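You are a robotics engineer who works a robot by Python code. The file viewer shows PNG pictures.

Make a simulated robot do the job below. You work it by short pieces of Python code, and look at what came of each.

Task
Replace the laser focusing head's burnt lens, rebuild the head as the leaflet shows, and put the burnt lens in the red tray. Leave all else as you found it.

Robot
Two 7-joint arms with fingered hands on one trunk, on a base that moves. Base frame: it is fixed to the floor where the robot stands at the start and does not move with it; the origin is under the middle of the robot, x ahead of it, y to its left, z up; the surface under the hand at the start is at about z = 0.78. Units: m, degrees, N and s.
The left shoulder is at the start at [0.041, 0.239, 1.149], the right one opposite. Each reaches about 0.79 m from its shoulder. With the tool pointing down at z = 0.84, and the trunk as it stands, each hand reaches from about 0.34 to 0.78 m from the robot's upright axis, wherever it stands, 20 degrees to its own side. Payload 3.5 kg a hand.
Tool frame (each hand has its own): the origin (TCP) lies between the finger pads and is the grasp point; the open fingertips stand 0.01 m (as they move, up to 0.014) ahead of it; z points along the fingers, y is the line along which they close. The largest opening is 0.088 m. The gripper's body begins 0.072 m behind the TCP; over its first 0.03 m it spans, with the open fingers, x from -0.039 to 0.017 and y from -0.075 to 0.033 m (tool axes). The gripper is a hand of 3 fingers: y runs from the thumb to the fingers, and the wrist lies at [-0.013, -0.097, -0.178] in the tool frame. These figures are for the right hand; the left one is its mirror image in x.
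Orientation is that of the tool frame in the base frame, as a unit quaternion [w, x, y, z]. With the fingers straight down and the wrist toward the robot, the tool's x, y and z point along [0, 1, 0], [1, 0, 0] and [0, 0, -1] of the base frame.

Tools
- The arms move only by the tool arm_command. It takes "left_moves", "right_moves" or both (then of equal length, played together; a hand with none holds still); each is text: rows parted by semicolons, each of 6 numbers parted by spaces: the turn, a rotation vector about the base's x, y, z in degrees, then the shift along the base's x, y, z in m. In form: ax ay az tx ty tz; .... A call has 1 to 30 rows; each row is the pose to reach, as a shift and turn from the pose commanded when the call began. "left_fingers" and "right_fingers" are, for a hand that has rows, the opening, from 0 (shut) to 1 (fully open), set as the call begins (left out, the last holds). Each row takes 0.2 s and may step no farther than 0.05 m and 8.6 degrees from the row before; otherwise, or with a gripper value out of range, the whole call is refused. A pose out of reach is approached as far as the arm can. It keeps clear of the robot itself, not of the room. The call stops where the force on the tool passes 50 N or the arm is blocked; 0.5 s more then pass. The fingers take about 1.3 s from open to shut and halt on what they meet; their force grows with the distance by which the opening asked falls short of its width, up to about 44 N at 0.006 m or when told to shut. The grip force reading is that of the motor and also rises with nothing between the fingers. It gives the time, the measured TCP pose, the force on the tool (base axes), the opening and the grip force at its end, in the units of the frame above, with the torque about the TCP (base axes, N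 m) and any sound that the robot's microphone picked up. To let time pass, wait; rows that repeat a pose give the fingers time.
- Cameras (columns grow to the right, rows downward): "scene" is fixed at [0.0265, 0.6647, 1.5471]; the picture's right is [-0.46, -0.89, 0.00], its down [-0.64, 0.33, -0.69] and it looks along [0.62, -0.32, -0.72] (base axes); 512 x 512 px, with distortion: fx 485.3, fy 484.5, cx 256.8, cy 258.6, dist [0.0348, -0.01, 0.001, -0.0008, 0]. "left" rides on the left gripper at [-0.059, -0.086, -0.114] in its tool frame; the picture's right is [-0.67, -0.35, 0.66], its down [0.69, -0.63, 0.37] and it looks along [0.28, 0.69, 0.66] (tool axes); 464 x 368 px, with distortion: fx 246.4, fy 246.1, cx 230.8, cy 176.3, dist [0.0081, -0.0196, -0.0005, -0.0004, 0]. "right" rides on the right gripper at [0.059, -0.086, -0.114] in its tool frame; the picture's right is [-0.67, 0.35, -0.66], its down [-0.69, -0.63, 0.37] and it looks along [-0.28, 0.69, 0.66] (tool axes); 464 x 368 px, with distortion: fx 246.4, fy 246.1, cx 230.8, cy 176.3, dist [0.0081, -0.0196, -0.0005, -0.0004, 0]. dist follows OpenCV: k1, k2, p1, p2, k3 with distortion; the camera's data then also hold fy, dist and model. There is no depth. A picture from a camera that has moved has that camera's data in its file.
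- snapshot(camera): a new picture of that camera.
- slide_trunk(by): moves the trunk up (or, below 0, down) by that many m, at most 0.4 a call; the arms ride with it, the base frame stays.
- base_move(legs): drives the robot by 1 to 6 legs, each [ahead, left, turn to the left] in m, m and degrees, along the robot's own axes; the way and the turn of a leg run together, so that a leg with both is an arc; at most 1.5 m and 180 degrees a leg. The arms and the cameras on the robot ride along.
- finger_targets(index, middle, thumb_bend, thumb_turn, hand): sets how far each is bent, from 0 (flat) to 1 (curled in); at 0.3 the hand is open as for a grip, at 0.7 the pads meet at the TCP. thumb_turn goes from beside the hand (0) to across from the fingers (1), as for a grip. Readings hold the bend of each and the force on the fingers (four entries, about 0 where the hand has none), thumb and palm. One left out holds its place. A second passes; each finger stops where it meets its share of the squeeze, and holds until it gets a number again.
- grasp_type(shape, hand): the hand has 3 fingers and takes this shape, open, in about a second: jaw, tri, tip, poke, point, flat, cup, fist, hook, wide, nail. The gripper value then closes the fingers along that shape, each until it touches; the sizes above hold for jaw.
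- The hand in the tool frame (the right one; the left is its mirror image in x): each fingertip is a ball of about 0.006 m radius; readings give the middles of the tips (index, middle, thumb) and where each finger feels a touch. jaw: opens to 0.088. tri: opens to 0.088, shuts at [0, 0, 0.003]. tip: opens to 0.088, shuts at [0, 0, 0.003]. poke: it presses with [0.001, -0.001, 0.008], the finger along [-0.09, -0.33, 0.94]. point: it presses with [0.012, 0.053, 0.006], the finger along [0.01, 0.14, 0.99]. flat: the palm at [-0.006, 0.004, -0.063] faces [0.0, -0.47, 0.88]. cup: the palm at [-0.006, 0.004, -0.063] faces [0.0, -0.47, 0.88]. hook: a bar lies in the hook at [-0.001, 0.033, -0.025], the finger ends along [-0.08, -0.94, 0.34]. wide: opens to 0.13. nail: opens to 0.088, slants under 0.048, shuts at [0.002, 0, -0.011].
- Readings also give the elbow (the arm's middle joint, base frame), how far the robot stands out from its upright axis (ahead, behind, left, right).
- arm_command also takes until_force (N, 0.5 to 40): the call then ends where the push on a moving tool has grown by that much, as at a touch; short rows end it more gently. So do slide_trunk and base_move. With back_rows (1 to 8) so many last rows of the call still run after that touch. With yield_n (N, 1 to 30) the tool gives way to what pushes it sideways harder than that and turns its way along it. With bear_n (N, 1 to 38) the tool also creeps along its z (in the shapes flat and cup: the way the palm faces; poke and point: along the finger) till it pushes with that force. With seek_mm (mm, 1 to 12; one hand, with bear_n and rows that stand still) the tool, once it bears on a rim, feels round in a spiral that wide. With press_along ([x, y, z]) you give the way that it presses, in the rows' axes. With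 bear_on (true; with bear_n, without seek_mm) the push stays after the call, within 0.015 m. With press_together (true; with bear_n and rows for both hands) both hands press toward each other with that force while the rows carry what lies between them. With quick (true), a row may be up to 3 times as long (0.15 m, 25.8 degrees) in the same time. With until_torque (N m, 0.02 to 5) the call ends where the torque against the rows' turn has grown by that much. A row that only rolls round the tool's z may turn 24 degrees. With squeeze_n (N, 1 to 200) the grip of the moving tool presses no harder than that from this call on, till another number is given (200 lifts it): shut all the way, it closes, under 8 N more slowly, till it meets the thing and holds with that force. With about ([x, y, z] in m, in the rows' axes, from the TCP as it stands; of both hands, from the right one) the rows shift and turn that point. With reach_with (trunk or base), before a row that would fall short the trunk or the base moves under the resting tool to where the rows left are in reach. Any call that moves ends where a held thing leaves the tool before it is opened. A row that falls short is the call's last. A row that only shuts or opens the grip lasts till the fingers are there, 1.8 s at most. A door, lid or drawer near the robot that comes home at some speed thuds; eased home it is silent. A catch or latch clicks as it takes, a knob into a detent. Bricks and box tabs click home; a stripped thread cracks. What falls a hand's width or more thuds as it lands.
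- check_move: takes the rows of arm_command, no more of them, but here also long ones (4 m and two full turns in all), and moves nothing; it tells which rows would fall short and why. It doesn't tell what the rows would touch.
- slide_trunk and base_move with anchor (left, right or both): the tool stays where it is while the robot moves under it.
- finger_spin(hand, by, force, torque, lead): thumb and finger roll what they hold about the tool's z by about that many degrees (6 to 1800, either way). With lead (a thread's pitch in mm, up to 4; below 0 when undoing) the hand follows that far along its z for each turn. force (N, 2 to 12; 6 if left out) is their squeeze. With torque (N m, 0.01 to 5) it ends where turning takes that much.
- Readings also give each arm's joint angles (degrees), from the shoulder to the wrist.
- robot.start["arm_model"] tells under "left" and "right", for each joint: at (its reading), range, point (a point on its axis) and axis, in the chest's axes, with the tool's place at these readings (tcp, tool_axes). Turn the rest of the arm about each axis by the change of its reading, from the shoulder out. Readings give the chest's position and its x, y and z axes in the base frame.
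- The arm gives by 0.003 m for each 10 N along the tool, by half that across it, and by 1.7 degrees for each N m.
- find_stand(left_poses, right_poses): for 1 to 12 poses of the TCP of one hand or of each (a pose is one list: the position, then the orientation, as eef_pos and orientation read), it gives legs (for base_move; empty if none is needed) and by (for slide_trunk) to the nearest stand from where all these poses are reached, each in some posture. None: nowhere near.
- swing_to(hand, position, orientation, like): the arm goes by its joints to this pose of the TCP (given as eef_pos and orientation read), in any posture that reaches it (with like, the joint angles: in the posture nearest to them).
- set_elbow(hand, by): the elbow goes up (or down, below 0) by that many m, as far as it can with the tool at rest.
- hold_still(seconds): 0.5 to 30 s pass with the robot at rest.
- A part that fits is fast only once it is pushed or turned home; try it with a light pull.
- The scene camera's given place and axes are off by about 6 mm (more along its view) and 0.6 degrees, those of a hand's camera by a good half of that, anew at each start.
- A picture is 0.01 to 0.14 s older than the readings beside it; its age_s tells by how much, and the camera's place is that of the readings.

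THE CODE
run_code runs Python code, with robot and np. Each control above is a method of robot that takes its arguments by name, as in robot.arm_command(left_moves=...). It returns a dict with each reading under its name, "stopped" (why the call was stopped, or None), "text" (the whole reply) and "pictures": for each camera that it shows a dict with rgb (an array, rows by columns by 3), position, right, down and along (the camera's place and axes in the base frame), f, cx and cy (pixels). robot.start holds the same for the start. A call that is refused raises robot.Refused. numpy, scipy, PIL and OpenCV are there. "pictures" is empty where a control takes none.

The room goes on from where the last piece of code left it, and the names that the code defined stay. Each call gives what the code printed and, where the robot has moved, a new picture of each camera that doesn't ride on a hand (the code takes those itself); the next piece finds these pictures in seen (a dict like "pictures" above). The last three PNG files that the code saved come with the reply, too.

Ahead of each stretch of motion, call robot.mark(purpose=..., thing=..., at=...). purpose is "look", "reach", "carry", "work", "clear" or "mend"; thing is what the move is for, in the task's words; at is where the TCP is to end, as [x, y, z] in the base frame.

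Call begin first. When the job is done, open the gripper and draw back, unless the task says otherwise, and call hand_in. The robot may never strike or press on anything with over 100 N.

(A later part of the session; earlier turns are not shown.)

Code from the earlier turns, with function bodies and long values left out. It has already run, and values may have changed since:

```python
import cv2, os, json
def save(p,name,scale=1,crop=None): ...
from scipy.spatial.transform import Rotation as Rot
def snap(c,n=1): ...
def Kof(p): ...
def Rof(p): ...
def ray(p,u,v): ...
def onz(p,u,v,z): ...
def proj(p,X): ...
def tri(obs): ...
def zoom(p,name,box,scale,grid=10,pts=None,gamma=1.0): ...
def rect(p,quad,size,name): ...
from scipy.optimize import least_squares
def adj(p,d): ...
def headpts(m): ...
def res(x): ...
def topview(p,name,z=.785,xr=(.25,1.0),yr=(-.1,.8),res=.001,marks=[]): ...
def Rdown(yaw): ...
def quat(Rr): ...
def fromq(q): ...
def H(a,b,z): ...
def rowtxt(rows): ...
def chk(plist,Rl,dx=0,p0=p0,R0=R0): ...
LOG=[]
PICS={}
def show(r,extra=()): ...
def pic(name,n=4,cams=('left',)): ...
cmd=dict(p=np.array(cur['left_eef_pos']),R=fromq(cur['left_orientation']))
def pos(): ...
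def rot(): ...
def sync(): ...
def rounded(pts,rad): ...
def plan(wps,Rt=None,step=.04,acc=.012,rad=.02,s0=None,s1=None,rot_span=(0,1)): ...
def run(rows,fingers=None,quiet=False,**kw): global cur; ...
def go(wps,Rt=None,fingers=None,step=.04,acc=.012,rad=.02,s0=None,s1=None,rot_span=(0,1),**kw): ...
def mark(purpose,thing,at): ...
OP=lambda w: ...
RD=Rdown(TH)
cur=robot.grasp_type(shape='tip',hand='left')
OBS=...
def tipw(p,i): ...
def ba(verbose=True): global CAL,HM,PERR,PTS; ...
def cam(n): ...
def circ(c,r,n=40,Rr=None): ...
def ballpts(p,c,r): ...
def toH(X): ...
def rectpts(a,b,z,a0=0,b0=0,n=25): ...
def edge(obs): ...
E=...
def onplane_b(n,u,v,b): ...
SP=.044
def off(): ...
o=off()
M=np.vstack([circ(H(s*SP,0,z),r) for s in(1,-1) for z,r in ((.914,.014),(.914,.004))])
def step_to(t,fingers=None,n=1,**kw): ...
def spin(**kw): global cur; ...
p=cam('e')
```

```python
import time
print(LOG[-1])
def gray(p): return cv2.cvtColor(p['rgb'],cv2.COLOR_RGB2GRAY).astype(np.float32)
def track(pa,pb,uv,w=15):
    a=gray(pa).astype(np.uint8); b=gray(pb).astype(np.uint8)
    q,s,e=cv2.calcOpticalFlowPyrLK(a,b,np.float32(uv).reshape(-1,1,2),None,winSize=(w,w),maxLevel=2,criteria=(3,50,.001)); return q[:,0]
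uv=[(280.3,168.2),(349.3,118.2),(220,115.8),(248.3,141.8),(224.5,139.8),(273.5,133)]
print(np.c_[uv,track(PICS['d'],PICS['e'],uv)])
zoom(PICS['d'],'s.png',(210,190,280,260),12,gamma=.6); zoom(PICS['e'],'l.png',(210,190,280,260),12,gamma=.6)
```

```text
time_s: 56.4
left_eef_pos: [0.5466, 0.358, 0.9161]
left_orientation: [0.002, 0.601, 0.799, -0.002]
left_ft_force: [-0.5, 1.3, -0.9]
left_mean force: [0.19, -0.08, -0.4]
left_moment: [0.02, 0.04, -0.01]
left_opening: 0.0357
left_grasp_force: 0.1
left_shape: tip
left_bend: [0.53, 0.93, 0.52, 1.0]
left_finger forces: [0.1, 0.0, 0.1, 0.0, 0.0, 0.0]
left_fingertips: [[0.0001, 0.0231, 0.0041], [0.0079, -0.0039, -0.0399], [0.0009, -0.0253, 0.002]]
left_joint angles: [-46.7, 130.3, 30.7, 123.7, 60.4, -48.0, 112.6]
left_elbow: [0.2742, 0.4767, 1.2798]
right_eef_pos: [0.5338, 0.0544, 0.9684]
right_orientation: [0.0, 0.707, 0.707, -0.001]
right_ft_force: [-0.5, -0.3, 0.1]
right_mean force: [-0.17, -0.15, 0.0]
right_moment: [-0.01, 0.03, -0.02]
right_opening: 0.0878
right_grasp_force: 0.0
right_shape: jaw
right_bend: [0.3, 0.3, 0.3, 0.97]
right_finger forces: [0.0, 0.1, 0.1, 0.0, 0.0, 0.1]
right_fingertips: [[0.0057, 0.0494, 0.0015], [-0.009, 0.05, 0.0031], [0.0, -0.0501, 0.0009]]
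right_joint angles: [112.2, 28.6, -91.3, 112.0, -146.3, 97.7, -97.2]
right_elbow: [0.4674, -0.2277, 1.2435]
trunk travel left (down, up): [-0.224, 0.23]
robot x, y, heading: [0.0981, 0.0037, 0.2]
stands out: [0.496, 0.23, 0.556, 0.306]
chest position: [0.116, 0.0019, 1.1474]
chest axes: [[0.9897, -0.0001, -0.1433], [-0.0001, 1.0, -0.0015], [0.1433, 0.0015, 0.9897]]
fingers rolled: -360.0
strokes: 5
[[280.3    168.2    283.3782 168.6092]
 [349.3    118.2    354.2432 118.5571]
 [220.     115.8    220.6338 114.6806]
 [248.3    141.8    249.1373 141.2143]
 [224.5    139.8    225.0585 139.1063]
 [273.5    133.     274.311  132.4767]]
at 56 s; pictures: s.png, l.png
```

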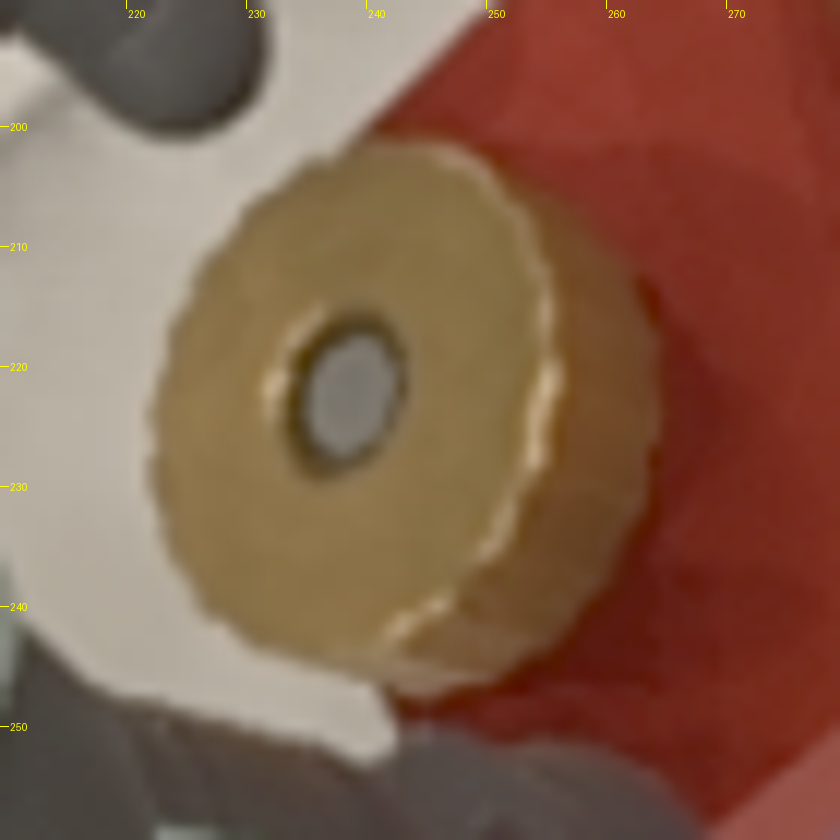

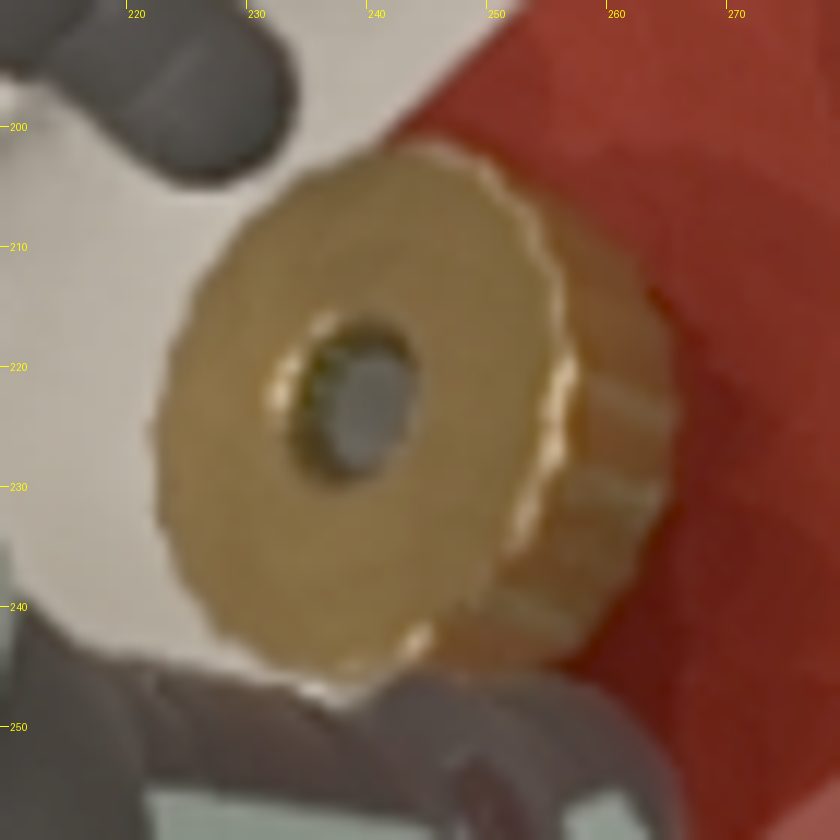

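```python
step_to(H(SP,0,.9135)); print(toH(pos()))
t0=time.time()
spin(by=-1440,force=6,lead=-1.25); print('wall',time.time()-t0)
p=pic('f',6); p=cam('f')
zoom(p,'l.png',(190,90,370,290),5,gamma=.7,pts=np.vstack([proj(p,M)]+[ballpts(p,tipw(p,i),.006) for i in (0,2)]))
```

```text
t=56.9 stop: None pos [0.5451 0.3575 0.9141] rot err [-0.32 -0.05  0.1 ] F [-0.4, -0.3, 0.0] M [-0.02, -0.06, -0.01] open 0.0357 grip 0.2
   tips [[0.0001, 0.0231, 0.0041], [0.0079, -0.0039, -0.0399], [0.0009, -0.0253, 0.002]] ff [0.1, 0.0, 0.0, 0.1, 0.1, 0.1]
   | left joints allow a turn about the tool's z of: [40.0, -60.0]
   cmd-meas mm [ 0.4 -0.4 -0.6]
[ 0.0445 -0.0002  0.9141]
t=121.2 stop: None pos [0.5446 0.3575 0.9165] rot err [-0.66 -0.09 40.03] F [0.0, 0.5, -0.3] M [0.01, 0.01, -0.02] open 0.0328 grip 0.0
   tips [[-0.0004, 0.0228, 0.0021], [0.0083, -0.0023, -0.0393], [0.001, -0.0233, 0.0018]] ff [0.1, 0.0, 0.0, 0.0, 0.0, 0.0]
   | fingers rolled: -400.0
   | strokes: 7
   H [ 0.0446 -0.0007  0.9165]
wall 110.22257089614868
at 121 s; pictures: scene, l.png
```

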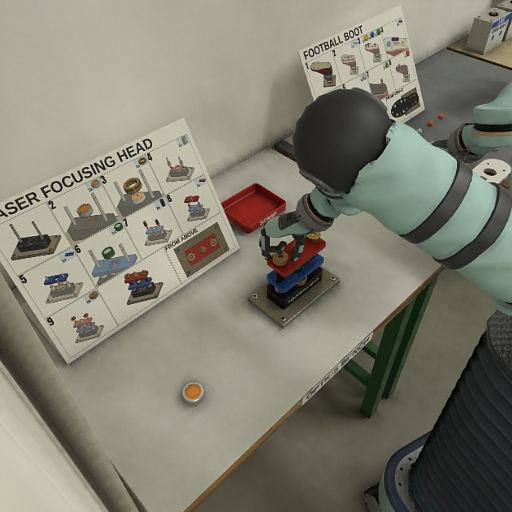

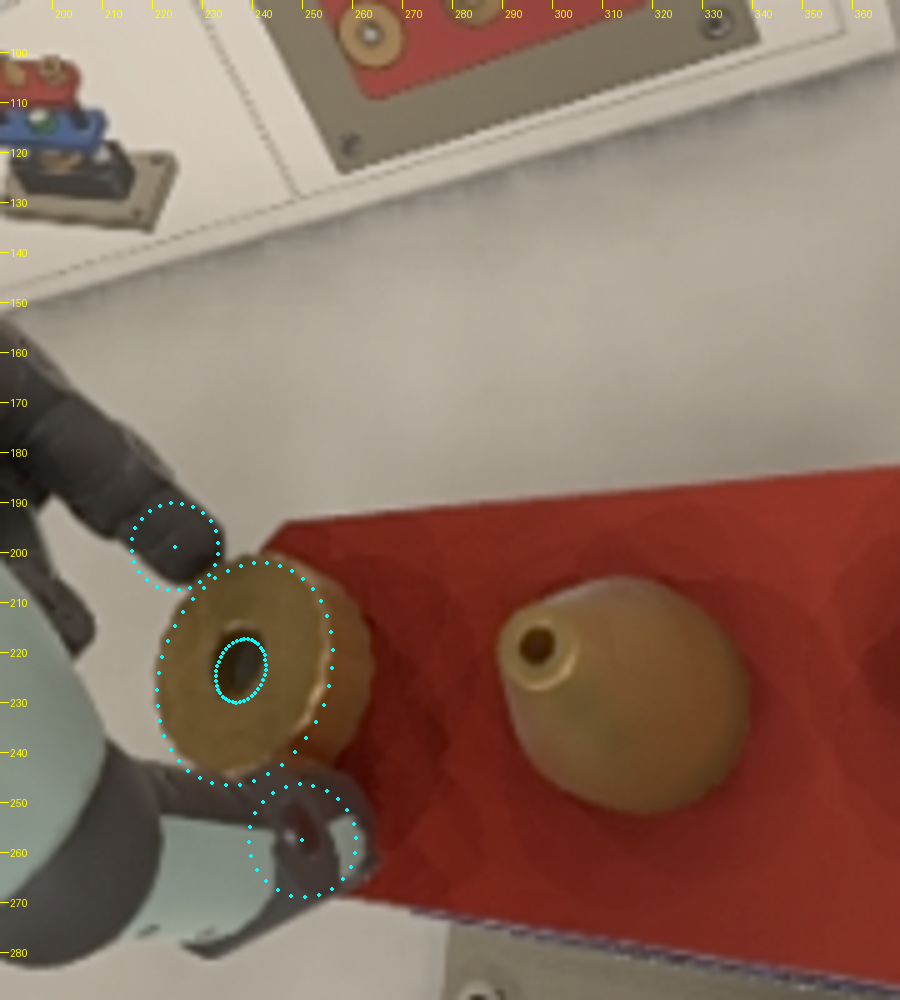

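```python
print(cur['left_joint angles'],cur['left_elbow'])
for tgt in (np.arange(-20,-241,-20),np.arange(10,81,10)):
    r=robot.check_move(left_moves=rowtxt([[0,0,a,0,0,0] for a in tgt])); print(tgt+56,r['text'])
zoom(PICS['f'],'s.png',(210,190,280,260),12,gamma=.6)
pic('f',4,('scene',)); zoom(PICS['f_scene'],'l.png',(240,215,350,335),9,gamma=.7)
```

```text
[-50.0, 144.8, 35.9, 119.7, 86.9, -73.1, 153.1] [0.3284, 0.4224, 1.2987]
[  36   16   -4  -24  -44  -64  -84 -104 -124 -144 -164 -184] left hand would fall short: row 6, 7, 8, 9, 10, 11, 12 (row 6: joint 1, 5 at its end (1 is at the shoulder); short by 0.001 m and 5.0 degrees; another posture of the arm reaches the last pose; with reach_with the robot looks for a place from which the rows are in reach)
left fingertips at the last pose, as now bent (base frame): [[0.523, 0.359, 0.912], [0.548, 0.349, 0.955], [0.568, 0.355, 0.914]]
[ 66  76  86  96 106 116 126 136] left hand would fall short: row 3, 4, 5, 6, 7, 8 (row 3: joint 2, 7 at its end (1 is at the shoulder); short by 0.001 m and 4.0 degrees; another posture of the arm reaches the last pose; with reach_with the robot looks for a place from which the rows are in reach)
left fingertips at the last pose, as now bent (base frame): [[0.529, 0.374, 0.912], [0.542, 0.35, 0.955], [0.562, 0.341, 0.914]]
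at 121 s; pictures: scene, s.png, l.png
```

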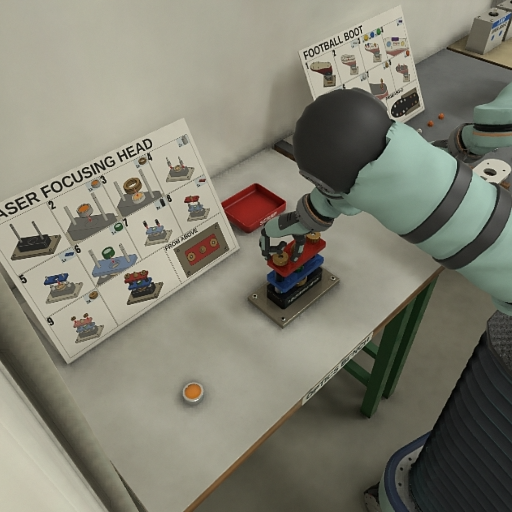

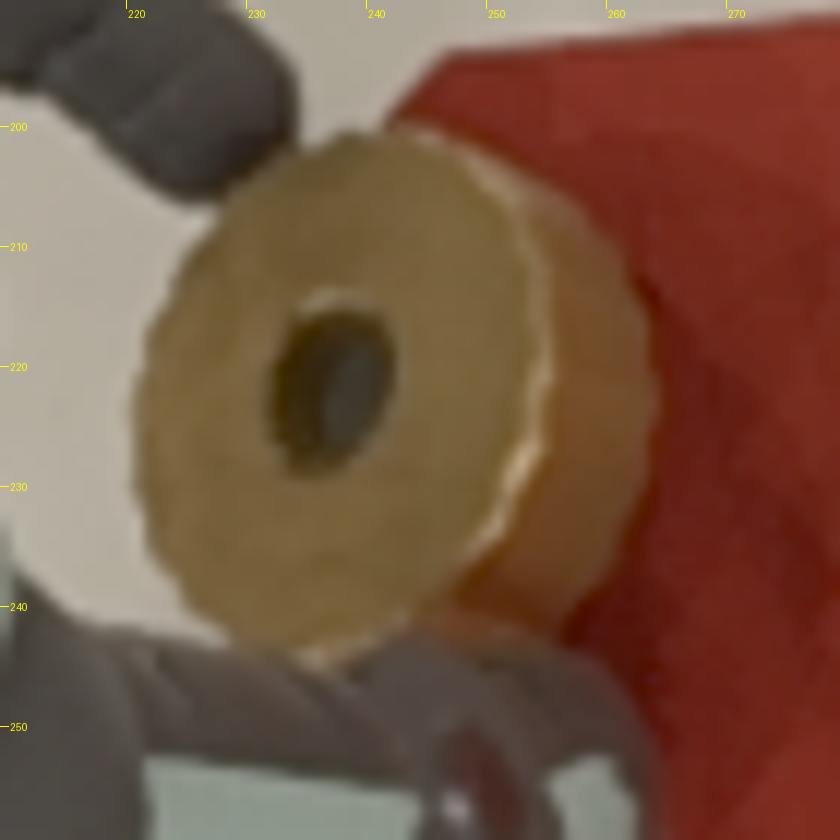

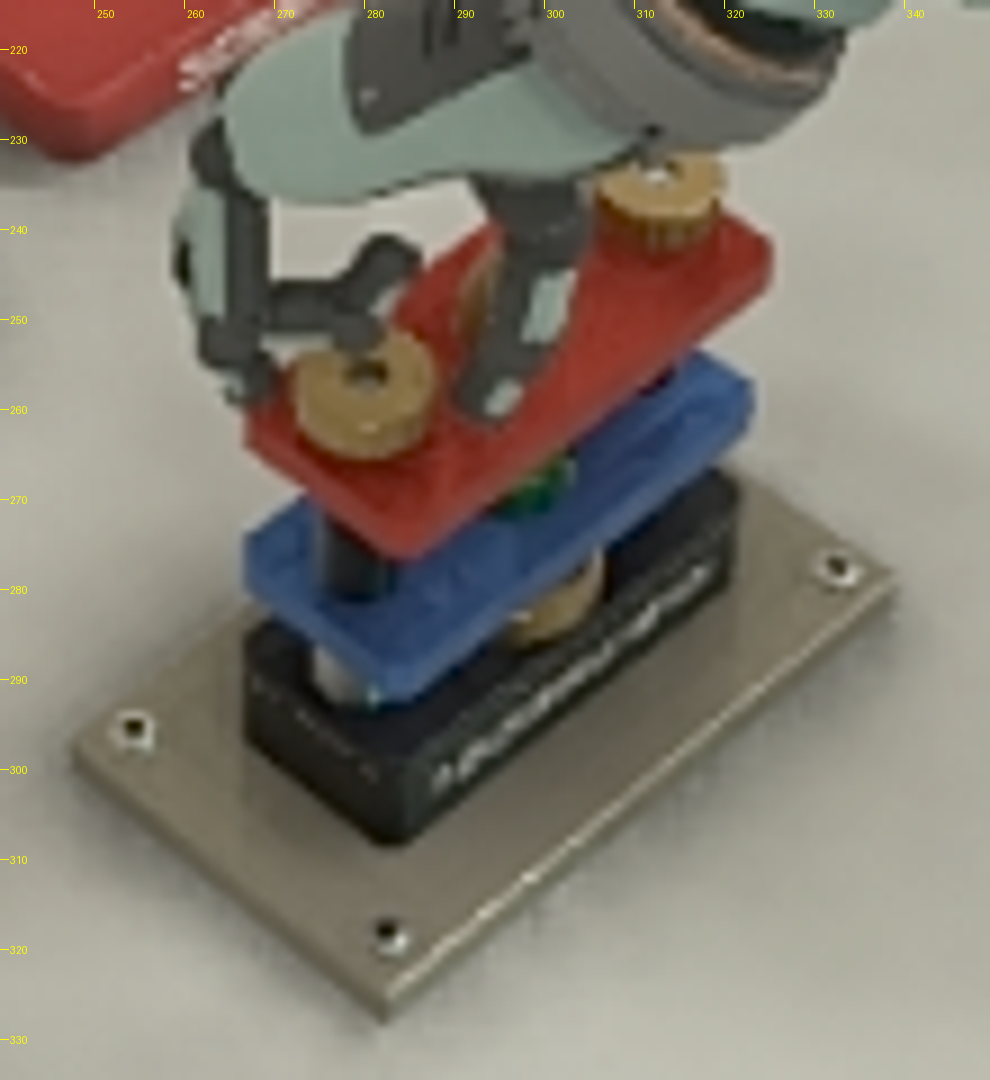

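```python
def yaw(): return (rot()*Rdown(0).inv()).as_euler('zyx',degrees=True)[0]
def roll_rows(Rt,t,mx=22,ease=True):
    rv=(Rt*cmd['R'].inv()).as_rotvec(degrees=True); d=np.array(t)-cmd['p']; A=np.linalg.norm(rv)
    for n in range(1,31):
        v=np.array([min(mx,10+10*i,7+9*(n-1-i)) for i in range(n)],float)
        if v.sum()>=A: break
    fr=np.cumsum(v)/v.sum(); return [np.r_[rv*f,d*f] for f in fr]
sync()
rows=roll_rows(Rdown(-34),H(SP,0,.9155))
print(np.array(rows))
try:
    print(robot.check_move(left_moves=rowtxt(rows))['text'])
    run(rows,fingers=OP(.038))
except robot.Refused as e: print('refused',e)
print(toH(pos()),yaw(),cur['left_joint angles'])
```

```text
[[  0.071   -0.0217  -9.2814   0.0001  -0.      -0.0001]
 [  0.213   -0.0651 -27.8442   0.0003  -0.0001  -0.0003]
 [  0.3693  -0.1129 -48.2632   0.0005  -0.0002  -0.0005]
 [  0.5255  -0.1607 -68.6823   0.0007  -0.0003  -0.0008]
 [  0.6391  -0.1954 -83.5325   0.0008  -0.0004  -0.0009]
 [  0.6889  -0.2106 -90.0295   0.0009  -0.0004  -0.001 ]]
every row is in reach
left fingertips at the last pose, as now bent (base frame): [[0.565, 0.344, 0.912], [0.548, 0.366, 0.955], [0.528, 0.371, 0.912]]
t=123.3 stop: None pos [0.5465 0.3571 0.9142] rot err [  0.     0.   -49.79] F [0.5, 0.1, -0.1] M [-0.04, 0.0, -0.03] open 0.0368 grip 0.1
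   tips [[-0.0001, 0.0254, 0.0027], [0.0074, -0.0038, -0.041], [0.001, -0.0258, 0.002]] ff [0.0, 0.0, 0.0, 0.0, 0.0, 0.1]
   | left joints allow a turn about the tool's z of: [0.0, 0.0]
   cmd-meas mm [-1.  -0.   1.3]
[0.0437 0.001  0.9142] -33.794352876449125 [-54.2, 122.8, 36.1, 110.5, 124.5, -20.0, -15.1]
at 123 s; pictures: scene
```

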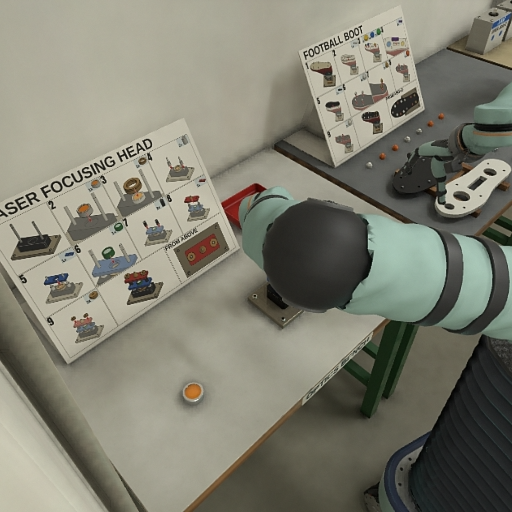

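```python
AM=robot.start['arm_model']['left']
JA=np.array(AM['at']); JP=np.array(AM['point']); JX=np.array(AM['axis']); JR=np.array(AM['range'])
def fk(q,full=False):
    Rm=np.eye(3); t=np.zeros(3); pts=[];axs=[]
    for i in range(7):
        pts.append(Rm@JP[i]+t); axs.append(Rm@JX[i])
        Ri=Rot.from_rotvec(JX[i]/np.linalg.norm(JX[i])*np.radians(q[i]-JA[i])).as_matrix()
        t=t+Rm@(JP[i]-Ri@JP[i]); Rm=Rm@Ri
    T=Rm@np.array(AM['tcp'])+t; RT=Rm@np.array(AM['tool_axes']).T
    return (T,RT,np.array(pts),np.array(axs)) if full else (T,RT)
CH=np.array(cur['chest position']); CA=np.array(cur['chest axes']).T
T,RT,pp,ax=fk(cur['left_joint angles'],True); print(CH+CA@T,pos(),CH+CA@pp[3],cur['left_elbow'])
def ik(p,Rt,ez,q0,dz=0):
    def r(q):
        T,RT,pp,ax=fk(q,True)
        return np.r_[(CH+[0,0,dz]+CA@T-p)*10,Rot.from_matrix(CA@RT@Rt.as_matrix().T).as_rotvec(),((CH+CA@pp[3])[2]-ez)*10]
    f=least_squares(r,q0,x_scale=30); return f.x,f.cost
for ez in (1.28,1.2,1.12,1.04,.98):
    print('elbow z',ez)
    for ys in (range(16,120,20),range(-4,-130,-20)):
        q=np.array([-27.3,114.7,26.9,132.8,77.9,-64.3,99.4])
        q,c=ik(H(SP,0,.915),Rdown(16),max(ez,1.15),q); q,c=ik(H(SP,0,.915),Rdown(16),ez,q)
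        for y in ys:
            q,c=ik(H(SP,0,.915),Rdown(y),ez,q); ok=np.all((q>JR[:,0])&(q<JR[:,1]))
            print('  ',y,q.round(0),'ok' if ok and c<1e-6 else 'XX')
```

```text
[0.5451 0.3556 0.9181] [0.5465 0.3571 0.9142] [0.2491 0.4988 1.2599] [0.2474, 0.5012, 1.2582]
elbow z 1.28
   16 [-49. 130.  32. 123.  60. -48. 113.] ok
   36 [-54. 135.  39. 123.  72. -66. 134.] ok
   56 [-57. 142.  44. 119.  87. -79. 153.] ok
   76 [-58. 148.  46. 112. 104. -88. 167.] XX
   96 [-58. 154.  45. 104. 120. -93. 179.] XX
   116 [-58. 159.  41.  94. 137. -95. 187.] XX
   -4 [-44. 127.  25. 120.  57. -28.  85.] ok
   -24 [-43. 127.  21. 114.  97. -12.  20.] ok
   -44 [-46. 130.  22. 106. 171. -22. -64.] XX
   -64 [-52. 136.  24.  97. 191. -42. -87.] XX
   -84 [ -55.  144.   22.   87.  204.  -61. -101.] XX
   -104 [ -56.  158.   11.   78.  221.  -81. -116.] XX
   -124 [ -57.  168.    4.   74.  227.  -90. -130.] XX
elbow z 1.2
   16 [-120.  123.  110.  122.   63.  -66.   99.] XX
   36 [-106.  128.   98.  121.   71.  -85.  127.] XX
   56 [ -98.  134.   92.  118.   85. -102.  151.] XX
   76 [ -93.  140.   88.  111.  101. -114.  173.] XX
   96 [ -89.  145.   86.  103.  117. -123.  191.] XX
   116 [ -87.  149.   83.   93.  132. -128.  207.] XX
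   -4 [-136.  120.  125.  119.   66.  -48.   66.] XX
   -24 [-141.  120.  129.  113.   88.  -37.   23.] XX
   -44 [-130.  121.  119.  105.  122.  -40.  -23.] XX
   -64 [-114.  124.  103.   95.  146.  -53.  -52.] XX
   -84 [-102.  130.   91.   85.  161.  -70.  -69.] XX
   -104 [-94. 136.  82.  76. 170. -86. -81.] XX
   -124 [ -89.  143.   75.   69.  176. -101.  -91.] XX
elbow z 1.12
   16 [ 24.  86. -24. 128.  71. -84.  95.] ok
   36 [  38.   83.  -37.  129.   77. -104.  125.] ok
   56 [  50.   79.  -48.  126.   91. -125.  155.] ok
   76 [  58.   75.  -55.  120.  110. -143.  186.] XX
   96 [  63.   71.  -59.  113.  135. -161.  219.] XX
   116 [  66.   68.  -61.  105.  163. -180.  254.] XX
   -4 [ 14.  86. -14. 125.  75. -66.  62.] ok
   -24 [ 12.  86. -11. 118.  91. -57.  27.] ok
   -44 [ 16.  86. -14. 111. 113. -59.  -7.] ok
   -64 [ 26.  85. -23. 103. 132. -69. -32.] ok
   -84 [ 38.  83. -34.  95. 145. -84. -48.] ok
   -104 [  49.   79.  -43.   87.  154. -101.  -59.] ok
   -124 [  57.   75.  -50.   82.  160. -117.  -66.] ok
elbow z 1.04
   16 [ 16.  70.  -8. 128.  73. -99.  89.] ok
   36 [  25.   68.  -17.  128.   78. -120.  120.] ok
   56 [  34.   66.  -25.  125.   94. -145.  156.] ok
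   76 [  40.   64.  -30.  121.  130. -180.  206.] XX
   96 [  40.   64.  -29.  117.  138. -180.  224.] XX
   116 [  42.   64.  -29.  112.  148. -180.  244.] XX
   -4 [ 11.  70.  -1. 124.  78. -84.  58.] ok
   -24 [ 10.  70.   2. 118.  92. -77.  27.] ok
   -44 [ 13.  69.   1. 111. 109. -80.   1.] ok
   -64 [ 20.  68.  -3. 102. 124. -91. -19.] ok
   -84 [  28.   67.   -8.   94.  137. -106.  -32.] ok
   -104 [  36.   64.  -13.   87.  148. -125.  -38.] ok
   -124 [  43.   60.  -17.   81.  162. -148.  -38.] ok
elbow z 0.98
   16 [  15.   56.    1.  128.   73. -112.   84.] ok
   36 [  21.   55.   -7.  128.   77. -133.  116.] ok
   56 [  28.   53.  -14.  125.  100. -166.  161.] XX
   76 [  29.   54.  -14.  124.  116. -180.  192.] XX
   96 [  28.   55.  -13.  122.  122. -180.  211.] XX
   116 [  29.   56.  -12.  119.  133. -180.  232.] XX
   -4 [ 11.  56.   7. 124.  79. -99.  55.] ok
   -24 [ 12.  56.  10. 118.  92. -94.  28.] ok
   -44 [ 15.  55.  11. 111. 107. -99.   6.] ok
   -64 [  21.   54.    9.  102.  122. -112.   -9.] ok
   -84 [  28.   51.    7.   94.  136. -131.  -16.] ok
   -104 [  35.   47.    6.   87.  160. -162.   -8.] ok
   -124 [  36.   48.    2.   87.  179. -180.   -6.] XX
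at 123 s; pictures: none, as the robot has not moved
```

```python
q=np.array(cur['left_joint angles'])
T,RT=fk(q); pt=CH+CA@T; Rt=Rot.from_matrix(CA@RT)
for ez in np.arange(1.255,1.07,-.01):
    q,c=ik(pt,Rt,ez,q); T,RT,pp,ax=fk(q,True); print(round(ez,3),q.round(0),(CH+CA@pp[3]).round(3),c<1e-6 and np.all((q>JR[:,0])&(q<JR[:,1])))
```

```text
1.255 [-58. 122.  41. 110. 122. -21. -13.] [0.247 0.502 1.255] True
1.245 [-69. 120.  53. 110. 118. -24.  -9.] [0.242 0.507 1.245] False
1.235 [-83. 119.  69. 109. 114. -27.  -6.] [0.237 0.511 1.235] False
1.225 [-100.  118.   87.  109.  110.  -30.   -4.] [0.233 0.515 1.225] False
1.215 [-118.  119.  106.  109.  107.  -33.   -2.] [0.229 0.518 1.215] False
1.205 [-132.  120.  121.  110.  105.  -36.   -0.] [0.225 0.52  1.205] False
1.195 [-143.  121.  133.  110.  103.  -39.    1.] [0.222 0.522 1.195] False
1.185 [-151.  123.  143.  110.  102.  -41.    2.] [0.219 0.523 1.185] False
1.175 [-157.  124.  149.  111.  101.  -44.    3.] [0.216 0.524 1.175] False
1.165 [-161.  126.  155.  111.  100.  -47.    3.] [0.213 0.525 1.165] False
1.155 [-164.  128.  159.  111.  100.  -49.    4.] [0.21  0.524 1.155] False
1.145 [-166.  130.  163.  111.   99.  -52.    5.] [0.208 0.524 1.145] False
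1.135 [-168.  132.  166.  111.   99.  -54.    5.] [0.206 0.523 1.135] False
1.125 [-169.  134.  168.  112.   98.  -57.    5.] [0.204 0.521 1.125] False
1.115 [-170.  136.  171.  112.   98.  -60.    6.] [0.203 0.52  1.115] False
1.105 [-170.  138.  173.  112.   98.  -62.    6.] [0.201 0.517 1.105] False
1.095 [-171.  140.  175.  112.   97.  -65.    7.] [0.2   0.515 1.095] False
1.085 [-171.  143.  177.  112.   97.  -68.    7.] [0.199 0.512 1.085] False
1.075 [-171.  145.  178.  112.   97.  -70.    7.] [0.199 0.508 1.075] False
at 123 s; pictures: none, as the robot has not moved
```

```python
Z6=np.zeros(6)
t0=time.time()
run([Z6],fingers=0,squeeze_n=8); print(toH(pos()))
rows=roll_rows(Rdown(66),np.r_[H(SP,0,0)[:2],cmd['p'][2]])
run(rows,bear_n=2,press_along=[0,0,1]); print(toH(pos()),yaw(),time.time()-t0)
p=pic('g',4); zoom(p,'s.png',(200,180,290,270),10,gamma=.6)
```

```text
t=125.2 stop: None pos [0.5473 0.3577 0.9155] rot err [ -0.17  -0.02 -49.79] F [1.5, 0.6, 0.7] M [0.02, 0.0, 0.01] open 0.0226 grip 8.3
   tips [[0.0002, 0.0162, 0.0033], [0.0066, -0.0026, -0.0464], [0.0, -0.018, 0.0027]] ff [7.7, 0.0, 0.0, 0.0, 7.1, 0.1]
   | left joints allow a turn about the tool's z of: [0.0, 0.0]
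   cmd-meas mm [-1.8 -0.6  0. ]
[0.0441 0.0019 0.9155]
t=125.9 stop: None pos [0.5471 0.3573 0.9159] rot err [ -0.58   0.   -39.83] F [0.3, 1.0, -1.5] M [0.01, -0.01, -0.05] open 0.0226 grip 8.1
   tips [[0.0002, 0.0162, 0.0033], [0.0071, -0.0014, -0.0488], [0.0023, -0.0183, 0.0016]] ff [7.8, 0.1, 0.0, 0.1, 7.2, 0.0]
   | left hand out of reach, approached as far as the arm can: row 2 (row 2: the arm can't take that pose from this posture; short by 0.0 m and 15.0 degrees)
   | left joints allow a turn about the tool's z of: [0.0, 0.0]
   cmd-meas mm [0. 0. 0.]
[0.0438 0.0016 0.9159] -23.826463158289467 4.429640293121338
at 126 s; pictures: scene, s.png
```

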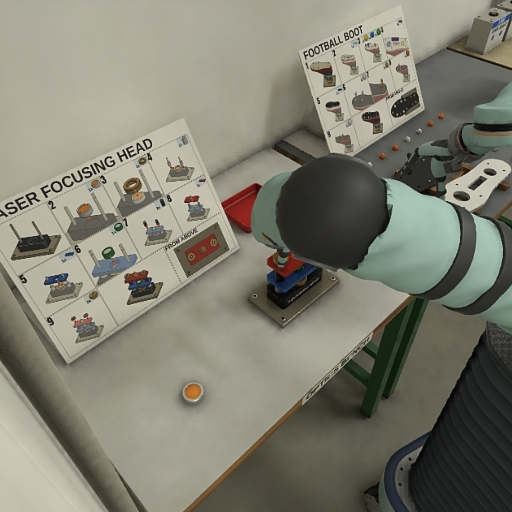

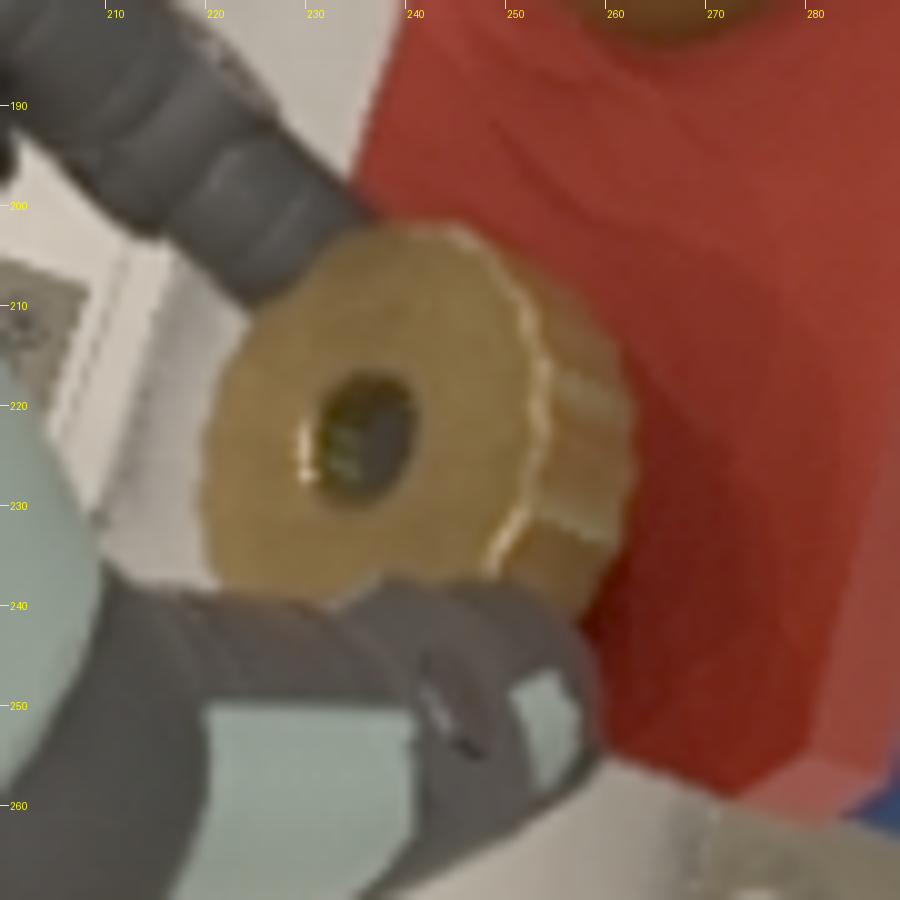

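```python
rows=roll_rows(Rdown(56),np.r_[H(SP,0,0)[:2],cmd['p'][2]+.001],mx=16)
print(robot.check_move(left_moves=rowtxt(rows))['text'])
run(rows+[rows[-1]]); print(toH(pos()),yaw(),cur['left_joint angles'])
qa=np.array(cur['left_joint angles'])
for zt,ya,yb in ((.99,56,-40),(.99,56,16),(.99,16,16),(.99,16,-60)):
    q=qa.copy(); T,RT,pp,ax=fk(q,True); ez=(CH+CA@pp[3])[2]
    q,c=ik(H(SP,0,zt),Rdown(ya),ez+.01,q)
    qb,c=ik(H(SP,0,zt),Rdown(yb),1.10,np.array([16,80,-14,115,100,-70,10.]))
    print(q.round(0),qb.round(0))
    print(np.array([toH(CH+CA@fk(q+(qb-q)*t)[0]) for t in np.linspace(0,1,7)]).round(3).T)
```

```text
every row is in reach
left fingertips at the last pose, as now bent (base frame): [[0.554, 0.37, 0.913], [0.538, 0.359, 0.965], [0.533, 0.343, 0.914]]
t=127.7 stop: None pos [0.5431 0.3571 0.916 ] rot err [ 0.3   0.21 40.17] F [2.6, 4.2, -1.2] M [0.01, -0.02, -0.02] open 0.022 grip 7.8
   tips [[-0.0006, 0.0179, 0.004], [0.0071, -0.0014, -0.0488], [-0.0017, -0.0169, 0.0025]] ff [9.8, 0.1, 0.0, 0.0, 5.3, 0.0]
   | left joints allow a turn about the tool's z of: [70.0, -20.0]
   cmd-meas mm [ 2.4 -0.   0.9]
[ 0.0447 -0.0023  0.916 ] 56.173024118118995 [-51.3, 144.1, 38.5, 119.8, 88.2, -76.4, 153.4]
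[-43. 136.  44. 120. 100. -87. 145.] [ 16.  81.   4. 113. 117. -80.  10.]
[[ 0.044  0.085  0.113  0.124  0.117  0.091  0.044]
 [ 0.    -0.001 -0.007 -0.012 -0.013 -0.009 -0.   ]
 [ 0.99   1.014  1.023  1.02   1.01   0.998  0.99 ]]
[-43. 136.  44. 120. 100. -87. 145.] [  24.   80.   -4.  129.   89. -104.   93.]
[[ 0.044  0.092  0.126  0.139  0.129  0.096  0.044]
 [ 0.     0.005  0.002 -0.003 -0.004 -0.003 -0.   ]
 [ 0.99   1.019  1.03   1.025  1.012  0.998  0.99 ]]
[-22. 127.  19. 126.  81. -53.  97.] [  24.   80.   -4.  129.   89. -104.   93.]
[[ 0.044  0.071  0.088  0.094  0.088  0.071  0.044]
 [-0.     0.004  0.004  0.002  0.001  0.    -0.   ]
 [ 0.99   1.002  1.006  1.003  0.998  0.992  0.99 ]]
[-22. 127.  19. 126.  81. -53.  97.] [ 24.  80.  -2. 105. 132. -89. -11.]
[[ 0.044  0.079  0.102  0.109  0.102  0.079  0.044]
 [-0.     0.008  0.007  0.004  0.001 -0.    -0.   ]
 [ 0.99   1.004  1.008  1.004  0.997  0.992  0.99 ]]
at 128 s; pictures: scene
```

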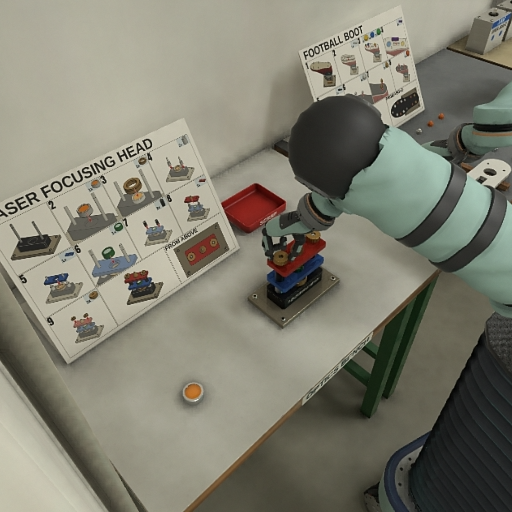

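```python
z0=pos()[2]
run([np.r_[0,0,0,0,0,.0012*(i+1)] for i in range(4)],until_force=2.5); print('rise',pos()[2]-z0)
p=pic('h',4); zoom(p,'s.png',(200,180,290,270),10,gamma=.6)
```

```text
t=128.7 stop: stopped in row 3 (left hand): the force on the tool changed by as much as was asked; the commanded pose now lies on the row's line, as far along as the tool got pos [0.5433 0.3574 0.9163] rot err [ 0.4   0.14 40.17] F [2.5, 1.6, -1.5] M [0.01, 0.0, -0.04] open 0.022 grip 7.8
   tips [[0.0004, 0.0176, 0.0044], [0.0071, -0.0014, -0.0488], [0.0004, -0.0159, 0.0021]] ff [8.1, 0.1, 0.0, 0.0, 5.8, 0.0]
   | left joints allow a turn about the tool's z of: [70.0, -20.0]
   | stopped in row 3 (left hand): the force on the tool changed by as much as was asked; the commanded pose now lies on the row's line, as far along as the tool got
   cmd-meas mm [0. 0. 0.]
rise 0.00029999999999996696
at 129 s; pictures: scene, s.png
```

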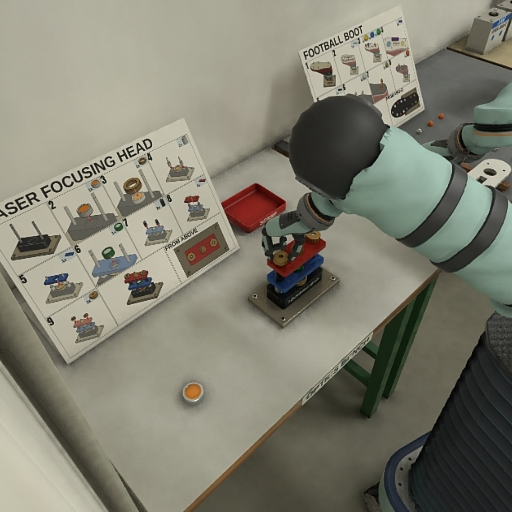

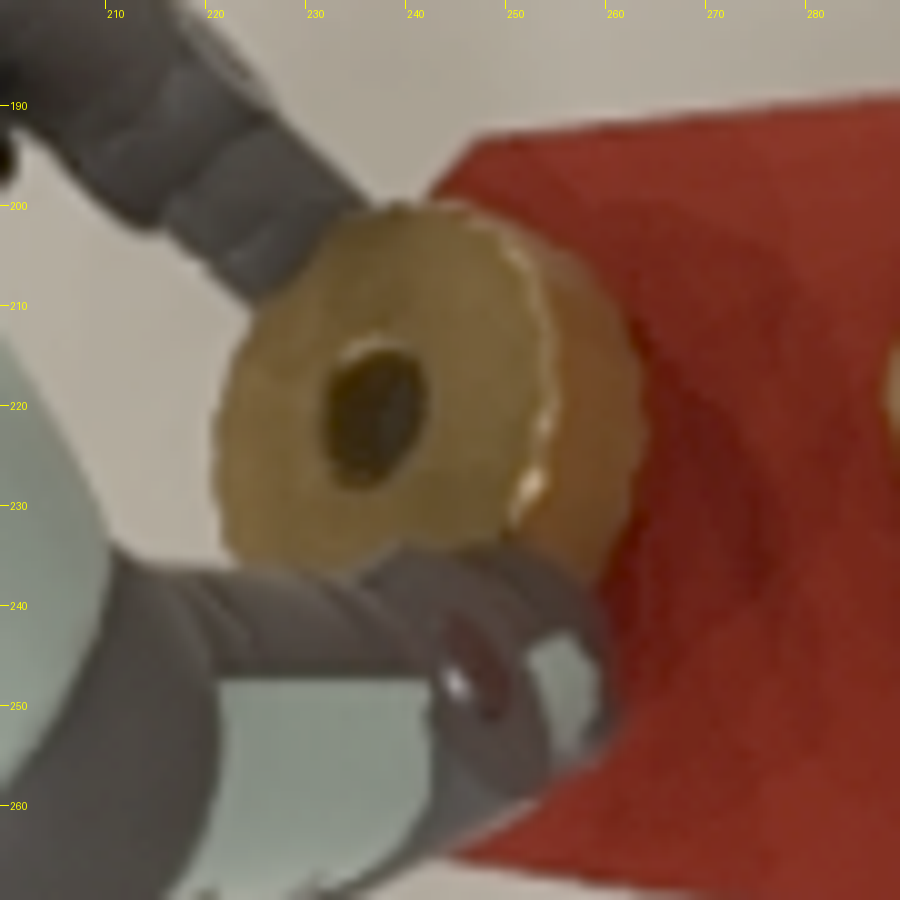

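```python
mark('reach','left nut',H(SP,0,.917))
z=cmd['p'][2]
rows=[Z6]+plan([np.r_[cmd['p'][:2],.965]],step=.025)
run(rows,fingers=OP(.040))
qb,c=ik(H(SP,0,.955),Rdown(-100),1.10,np.array([30,80,-14,95,140,-90,-40.])); print(qb.round(0),c)
qa=np.array(cur['left_joint angles'])
print(np.array([toH(CH+CA@fk(qa+(qb-qa)*t)[0]) for t in np.linspace(0,1,11)]).round(3).T)
```

```text
t=131.0 stop: None pos [0.5455 0.3555 0.9646] rot err [ 0.45  0.4  40.03] F [0.3, -0.2, -0.2] M [-0.03, 0.0, 0.02] open 0.0405 grip 0.0
   tips [[-0.0001, 0.0255, 0.0031], [0.0072, -0.003, -0.0401], [-0.0007, -0.0258, 0.0016]] ff [0.0, 0.0, 0.1, 0.1, 0.1, 0.0]
   | left joints allow a turn about the tool's z of: [70.0, -30.0]
   cmd-meas mm [-2.2  1.9  0.4]
[  42.   76.  -25.   89.  153. -112.  -43.] 1.7613312774610878e-26
[[ 0.042  0.092  0.133  0.164  0.183  0.19   0.185  0.168  0.138  0.097
   0.044]
 [-0.003  0.002 -0.004 -0.015 -0.026 -0.035 -0.037 -0.033 -0.024 -0.012
   0.   ]
 [ 0.969  0.996  1.014  1.021  1.019  1.009  0.996  0.98   0.967  0.957
   0.955]]
at 131 s; pictures: scene
```

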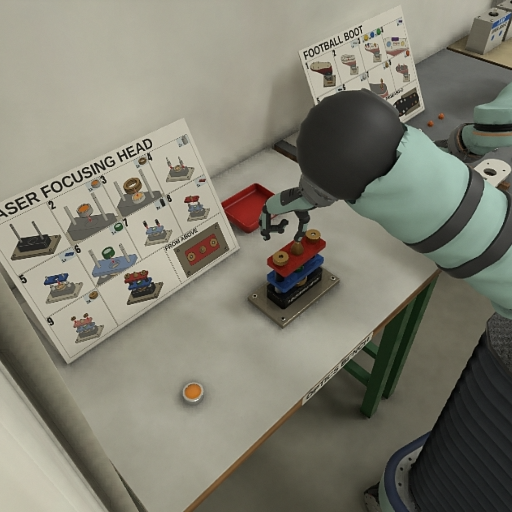

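```python
cur=robot.swing_to(hand='left',position=[float(v) for v in H(SP,0,.955)],orientation=quat(Rdown(-100)),like=[float(v) for v in qb]); show(cur); sync()
print(toH(pos()),yaw(),cur['left_joint angles'],cur['left_elbow'])
d=H(SP,0,.917)-pos()
rows=[np.r_[0,0,0,d]]+[np.r_[0,0,a,d] for a in range(20,181,20)]+[np.r_[0,0,a,d] for a in range(160,-41,-20)]
print(robot.check_move(left_moves=rowtxt(rows))['text'])
p=pic('i',6); p=cam('i')
zoom(p,'l.png',(150,40,420,300),4,gamma=.7,pts=proj(p,M))
```

```text
t=134.3 stop: None pos [0.5447 0.3563 0.9555] rot err [  -0.11    0.08 -116.1 ] F [-0.2, -1.1, 0.7] M [-0.01, 0.02, -0.02] open 0.0405 grip 0.0
   tips [[-0.0001, 0.0255, 0.0031], [0.0072, -0.003, -0.0401], [-0.0007, -0.0258, 0.0016]] ff [0.0, 0.1, 0.0, 0.0, 0.0, 0.0]
[ 0.0435 -0.0009  0.9555] -100.09834298371929 [42.5, 76.9, -25.1, 90.7, 153.8, -110.8, -42.7] [0.293, 0.5083, 1.1025]
left hand would fall short: row 21 (row 21: joint 5 at its end (1 is at the shoulder); short by 0.001 m and 4.0 degrees; another posture of the arm reaches the last pose; with reach_with the robot looks for a place from which the rows are in reach)
left fingertips at the last pose, as now bent (base frame): [[0.526, 0.341, 0.913], [0.553, 0.354, 0.957], [0.566, 0.375, 0.914]]
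at 134 s; pictures: scene, l.png
```

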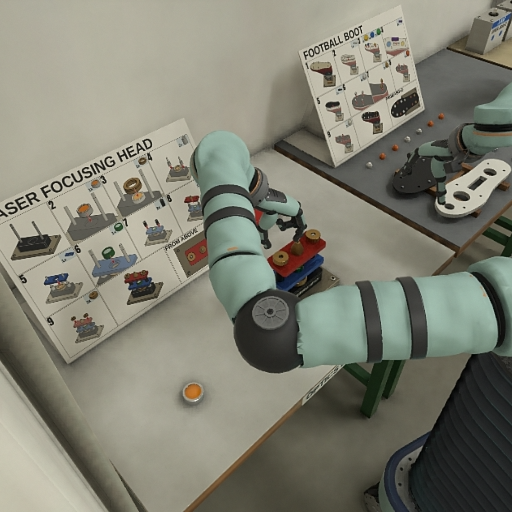

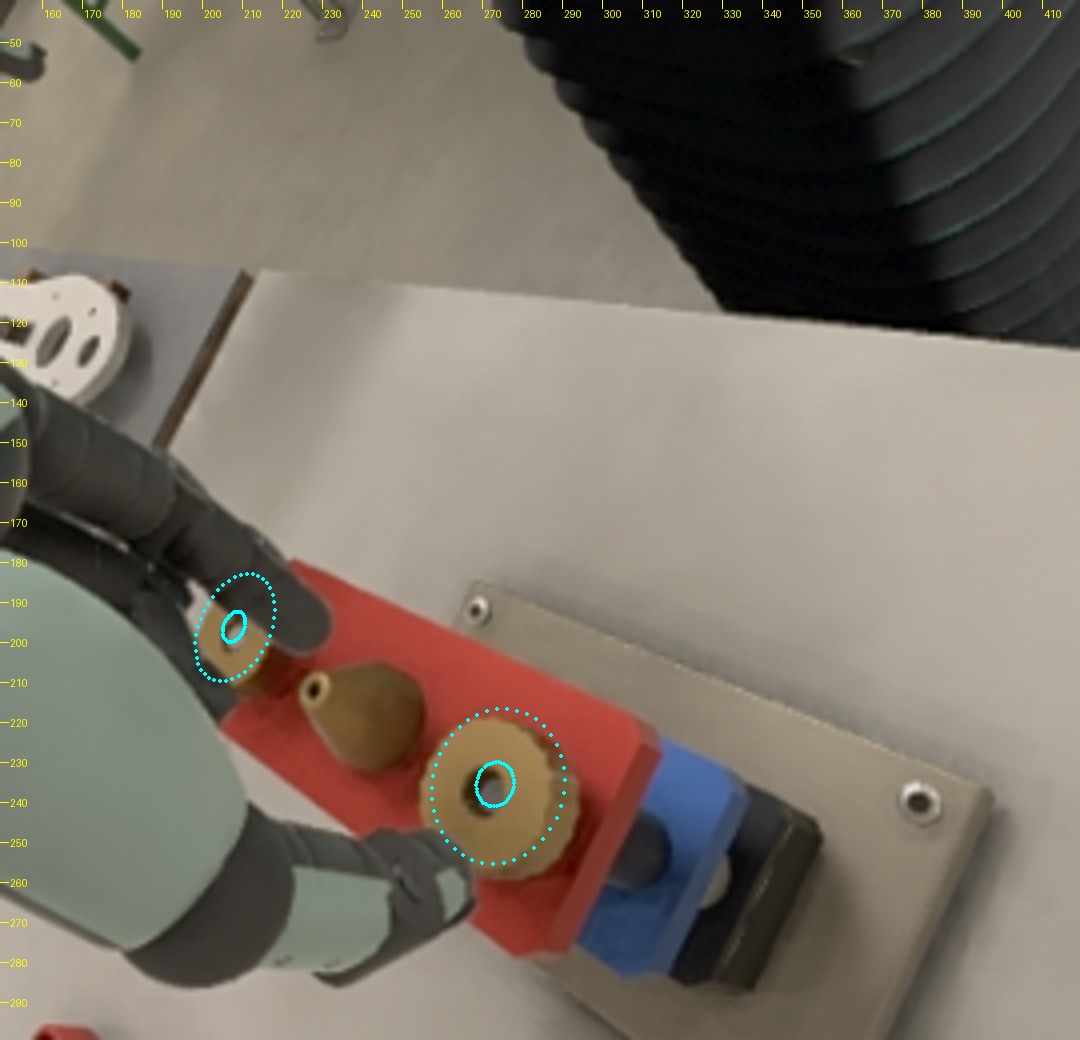

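```python
zoom(PICS['i'],'s.png',(195,175,300,265),10,gamma=.7)
OBS+=[('i','noz',227.7,211.8),('i','sNR',268.5,191.8),('i','sNL',378.8,239.9),('d','noz',280.3,168.2),('d','nutA',238.1,222.3),('d','nutB',349.3,118.2),('e','noz',283.4,168.6),('e','nutB',354.2,118.5),('f','noz',296.9,218.7)]
ba(); print(PERR)
```

```text
cost 12.073145920080433 head [0.5589 0.3149 0.2795 0.7956 0.0739 0.039  0.044  0.913  0.9227] yaw 16.01465880693842 
sd [0.0004 0.0004 0.0029 0.001  0.0003 0.0002 0.0002 0.0007 0.0007]
{'S': array([-0.0046,  0.0031, -0.0006,  0.0068,  0.0079, -0.0087]), 'L': array([ 0.0016, -0.001 , -0.0004,  0.0022, -0.0014,  0.001 ]), 'R': array([-0.001 , -0.0008,  0.0004, -0.0018,  0.0018,  0.0018])} sdL [0.0005 0.0005 0.0008 0.0022 0.0017 0.002 ]
sFL [0.576  0.3968 0.7956]
sNL [0.501  0.3752 0.7956]
sNR [0.5418 0.2331 0.7956]
sFR [0.6168 0.2546 0.7956]
nutA [0.5467 0.3572 0.913 ]
nutB [0.571  0.2727 0.913 ]
noz [0.5589 0.3149 0.9227]
lens [0.4397 0.5853 0.797 ]
worst [(0.26, ('start', 'nutB')), (0.28, ('b', 'sFL')), (0.32, ('start', 'sNR')), (0.35, ('e', 'nutB'))]
{'b': array([-0.0002,  0.0002,  0.0004,  0.0007,  0.0013, -0.0004]), 'c': array([-0.0001, -0.0002,  0.0001, -0.0003,  0.0001,  0.0005]), 'd': array([ 0.0002,  0.0003,  0.0001,  0.0003, -0.0002, -0.0004]), 'e': array([ 0.0002, -0.0006, -0.0004, -0.0008, -0.0005,  0.0005]), 'f': array([-0.0003, -0.0001,  0.0001, -0.0001,  0.0003, -0.    ]), 'i': array([ 0.0001, -0.0001, -0.0001, -0.0004, -0.0002,  0.0005]), 'start': array([ 0.0002,  0.    , -0.0001,  0.0001, -0.0011, -0.0005]), 'start_right': array([-0.    , -0.    ,  0.    , -0.0002,  0.0002,  0.0002])}
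at 134 s; pictures: s.png
```

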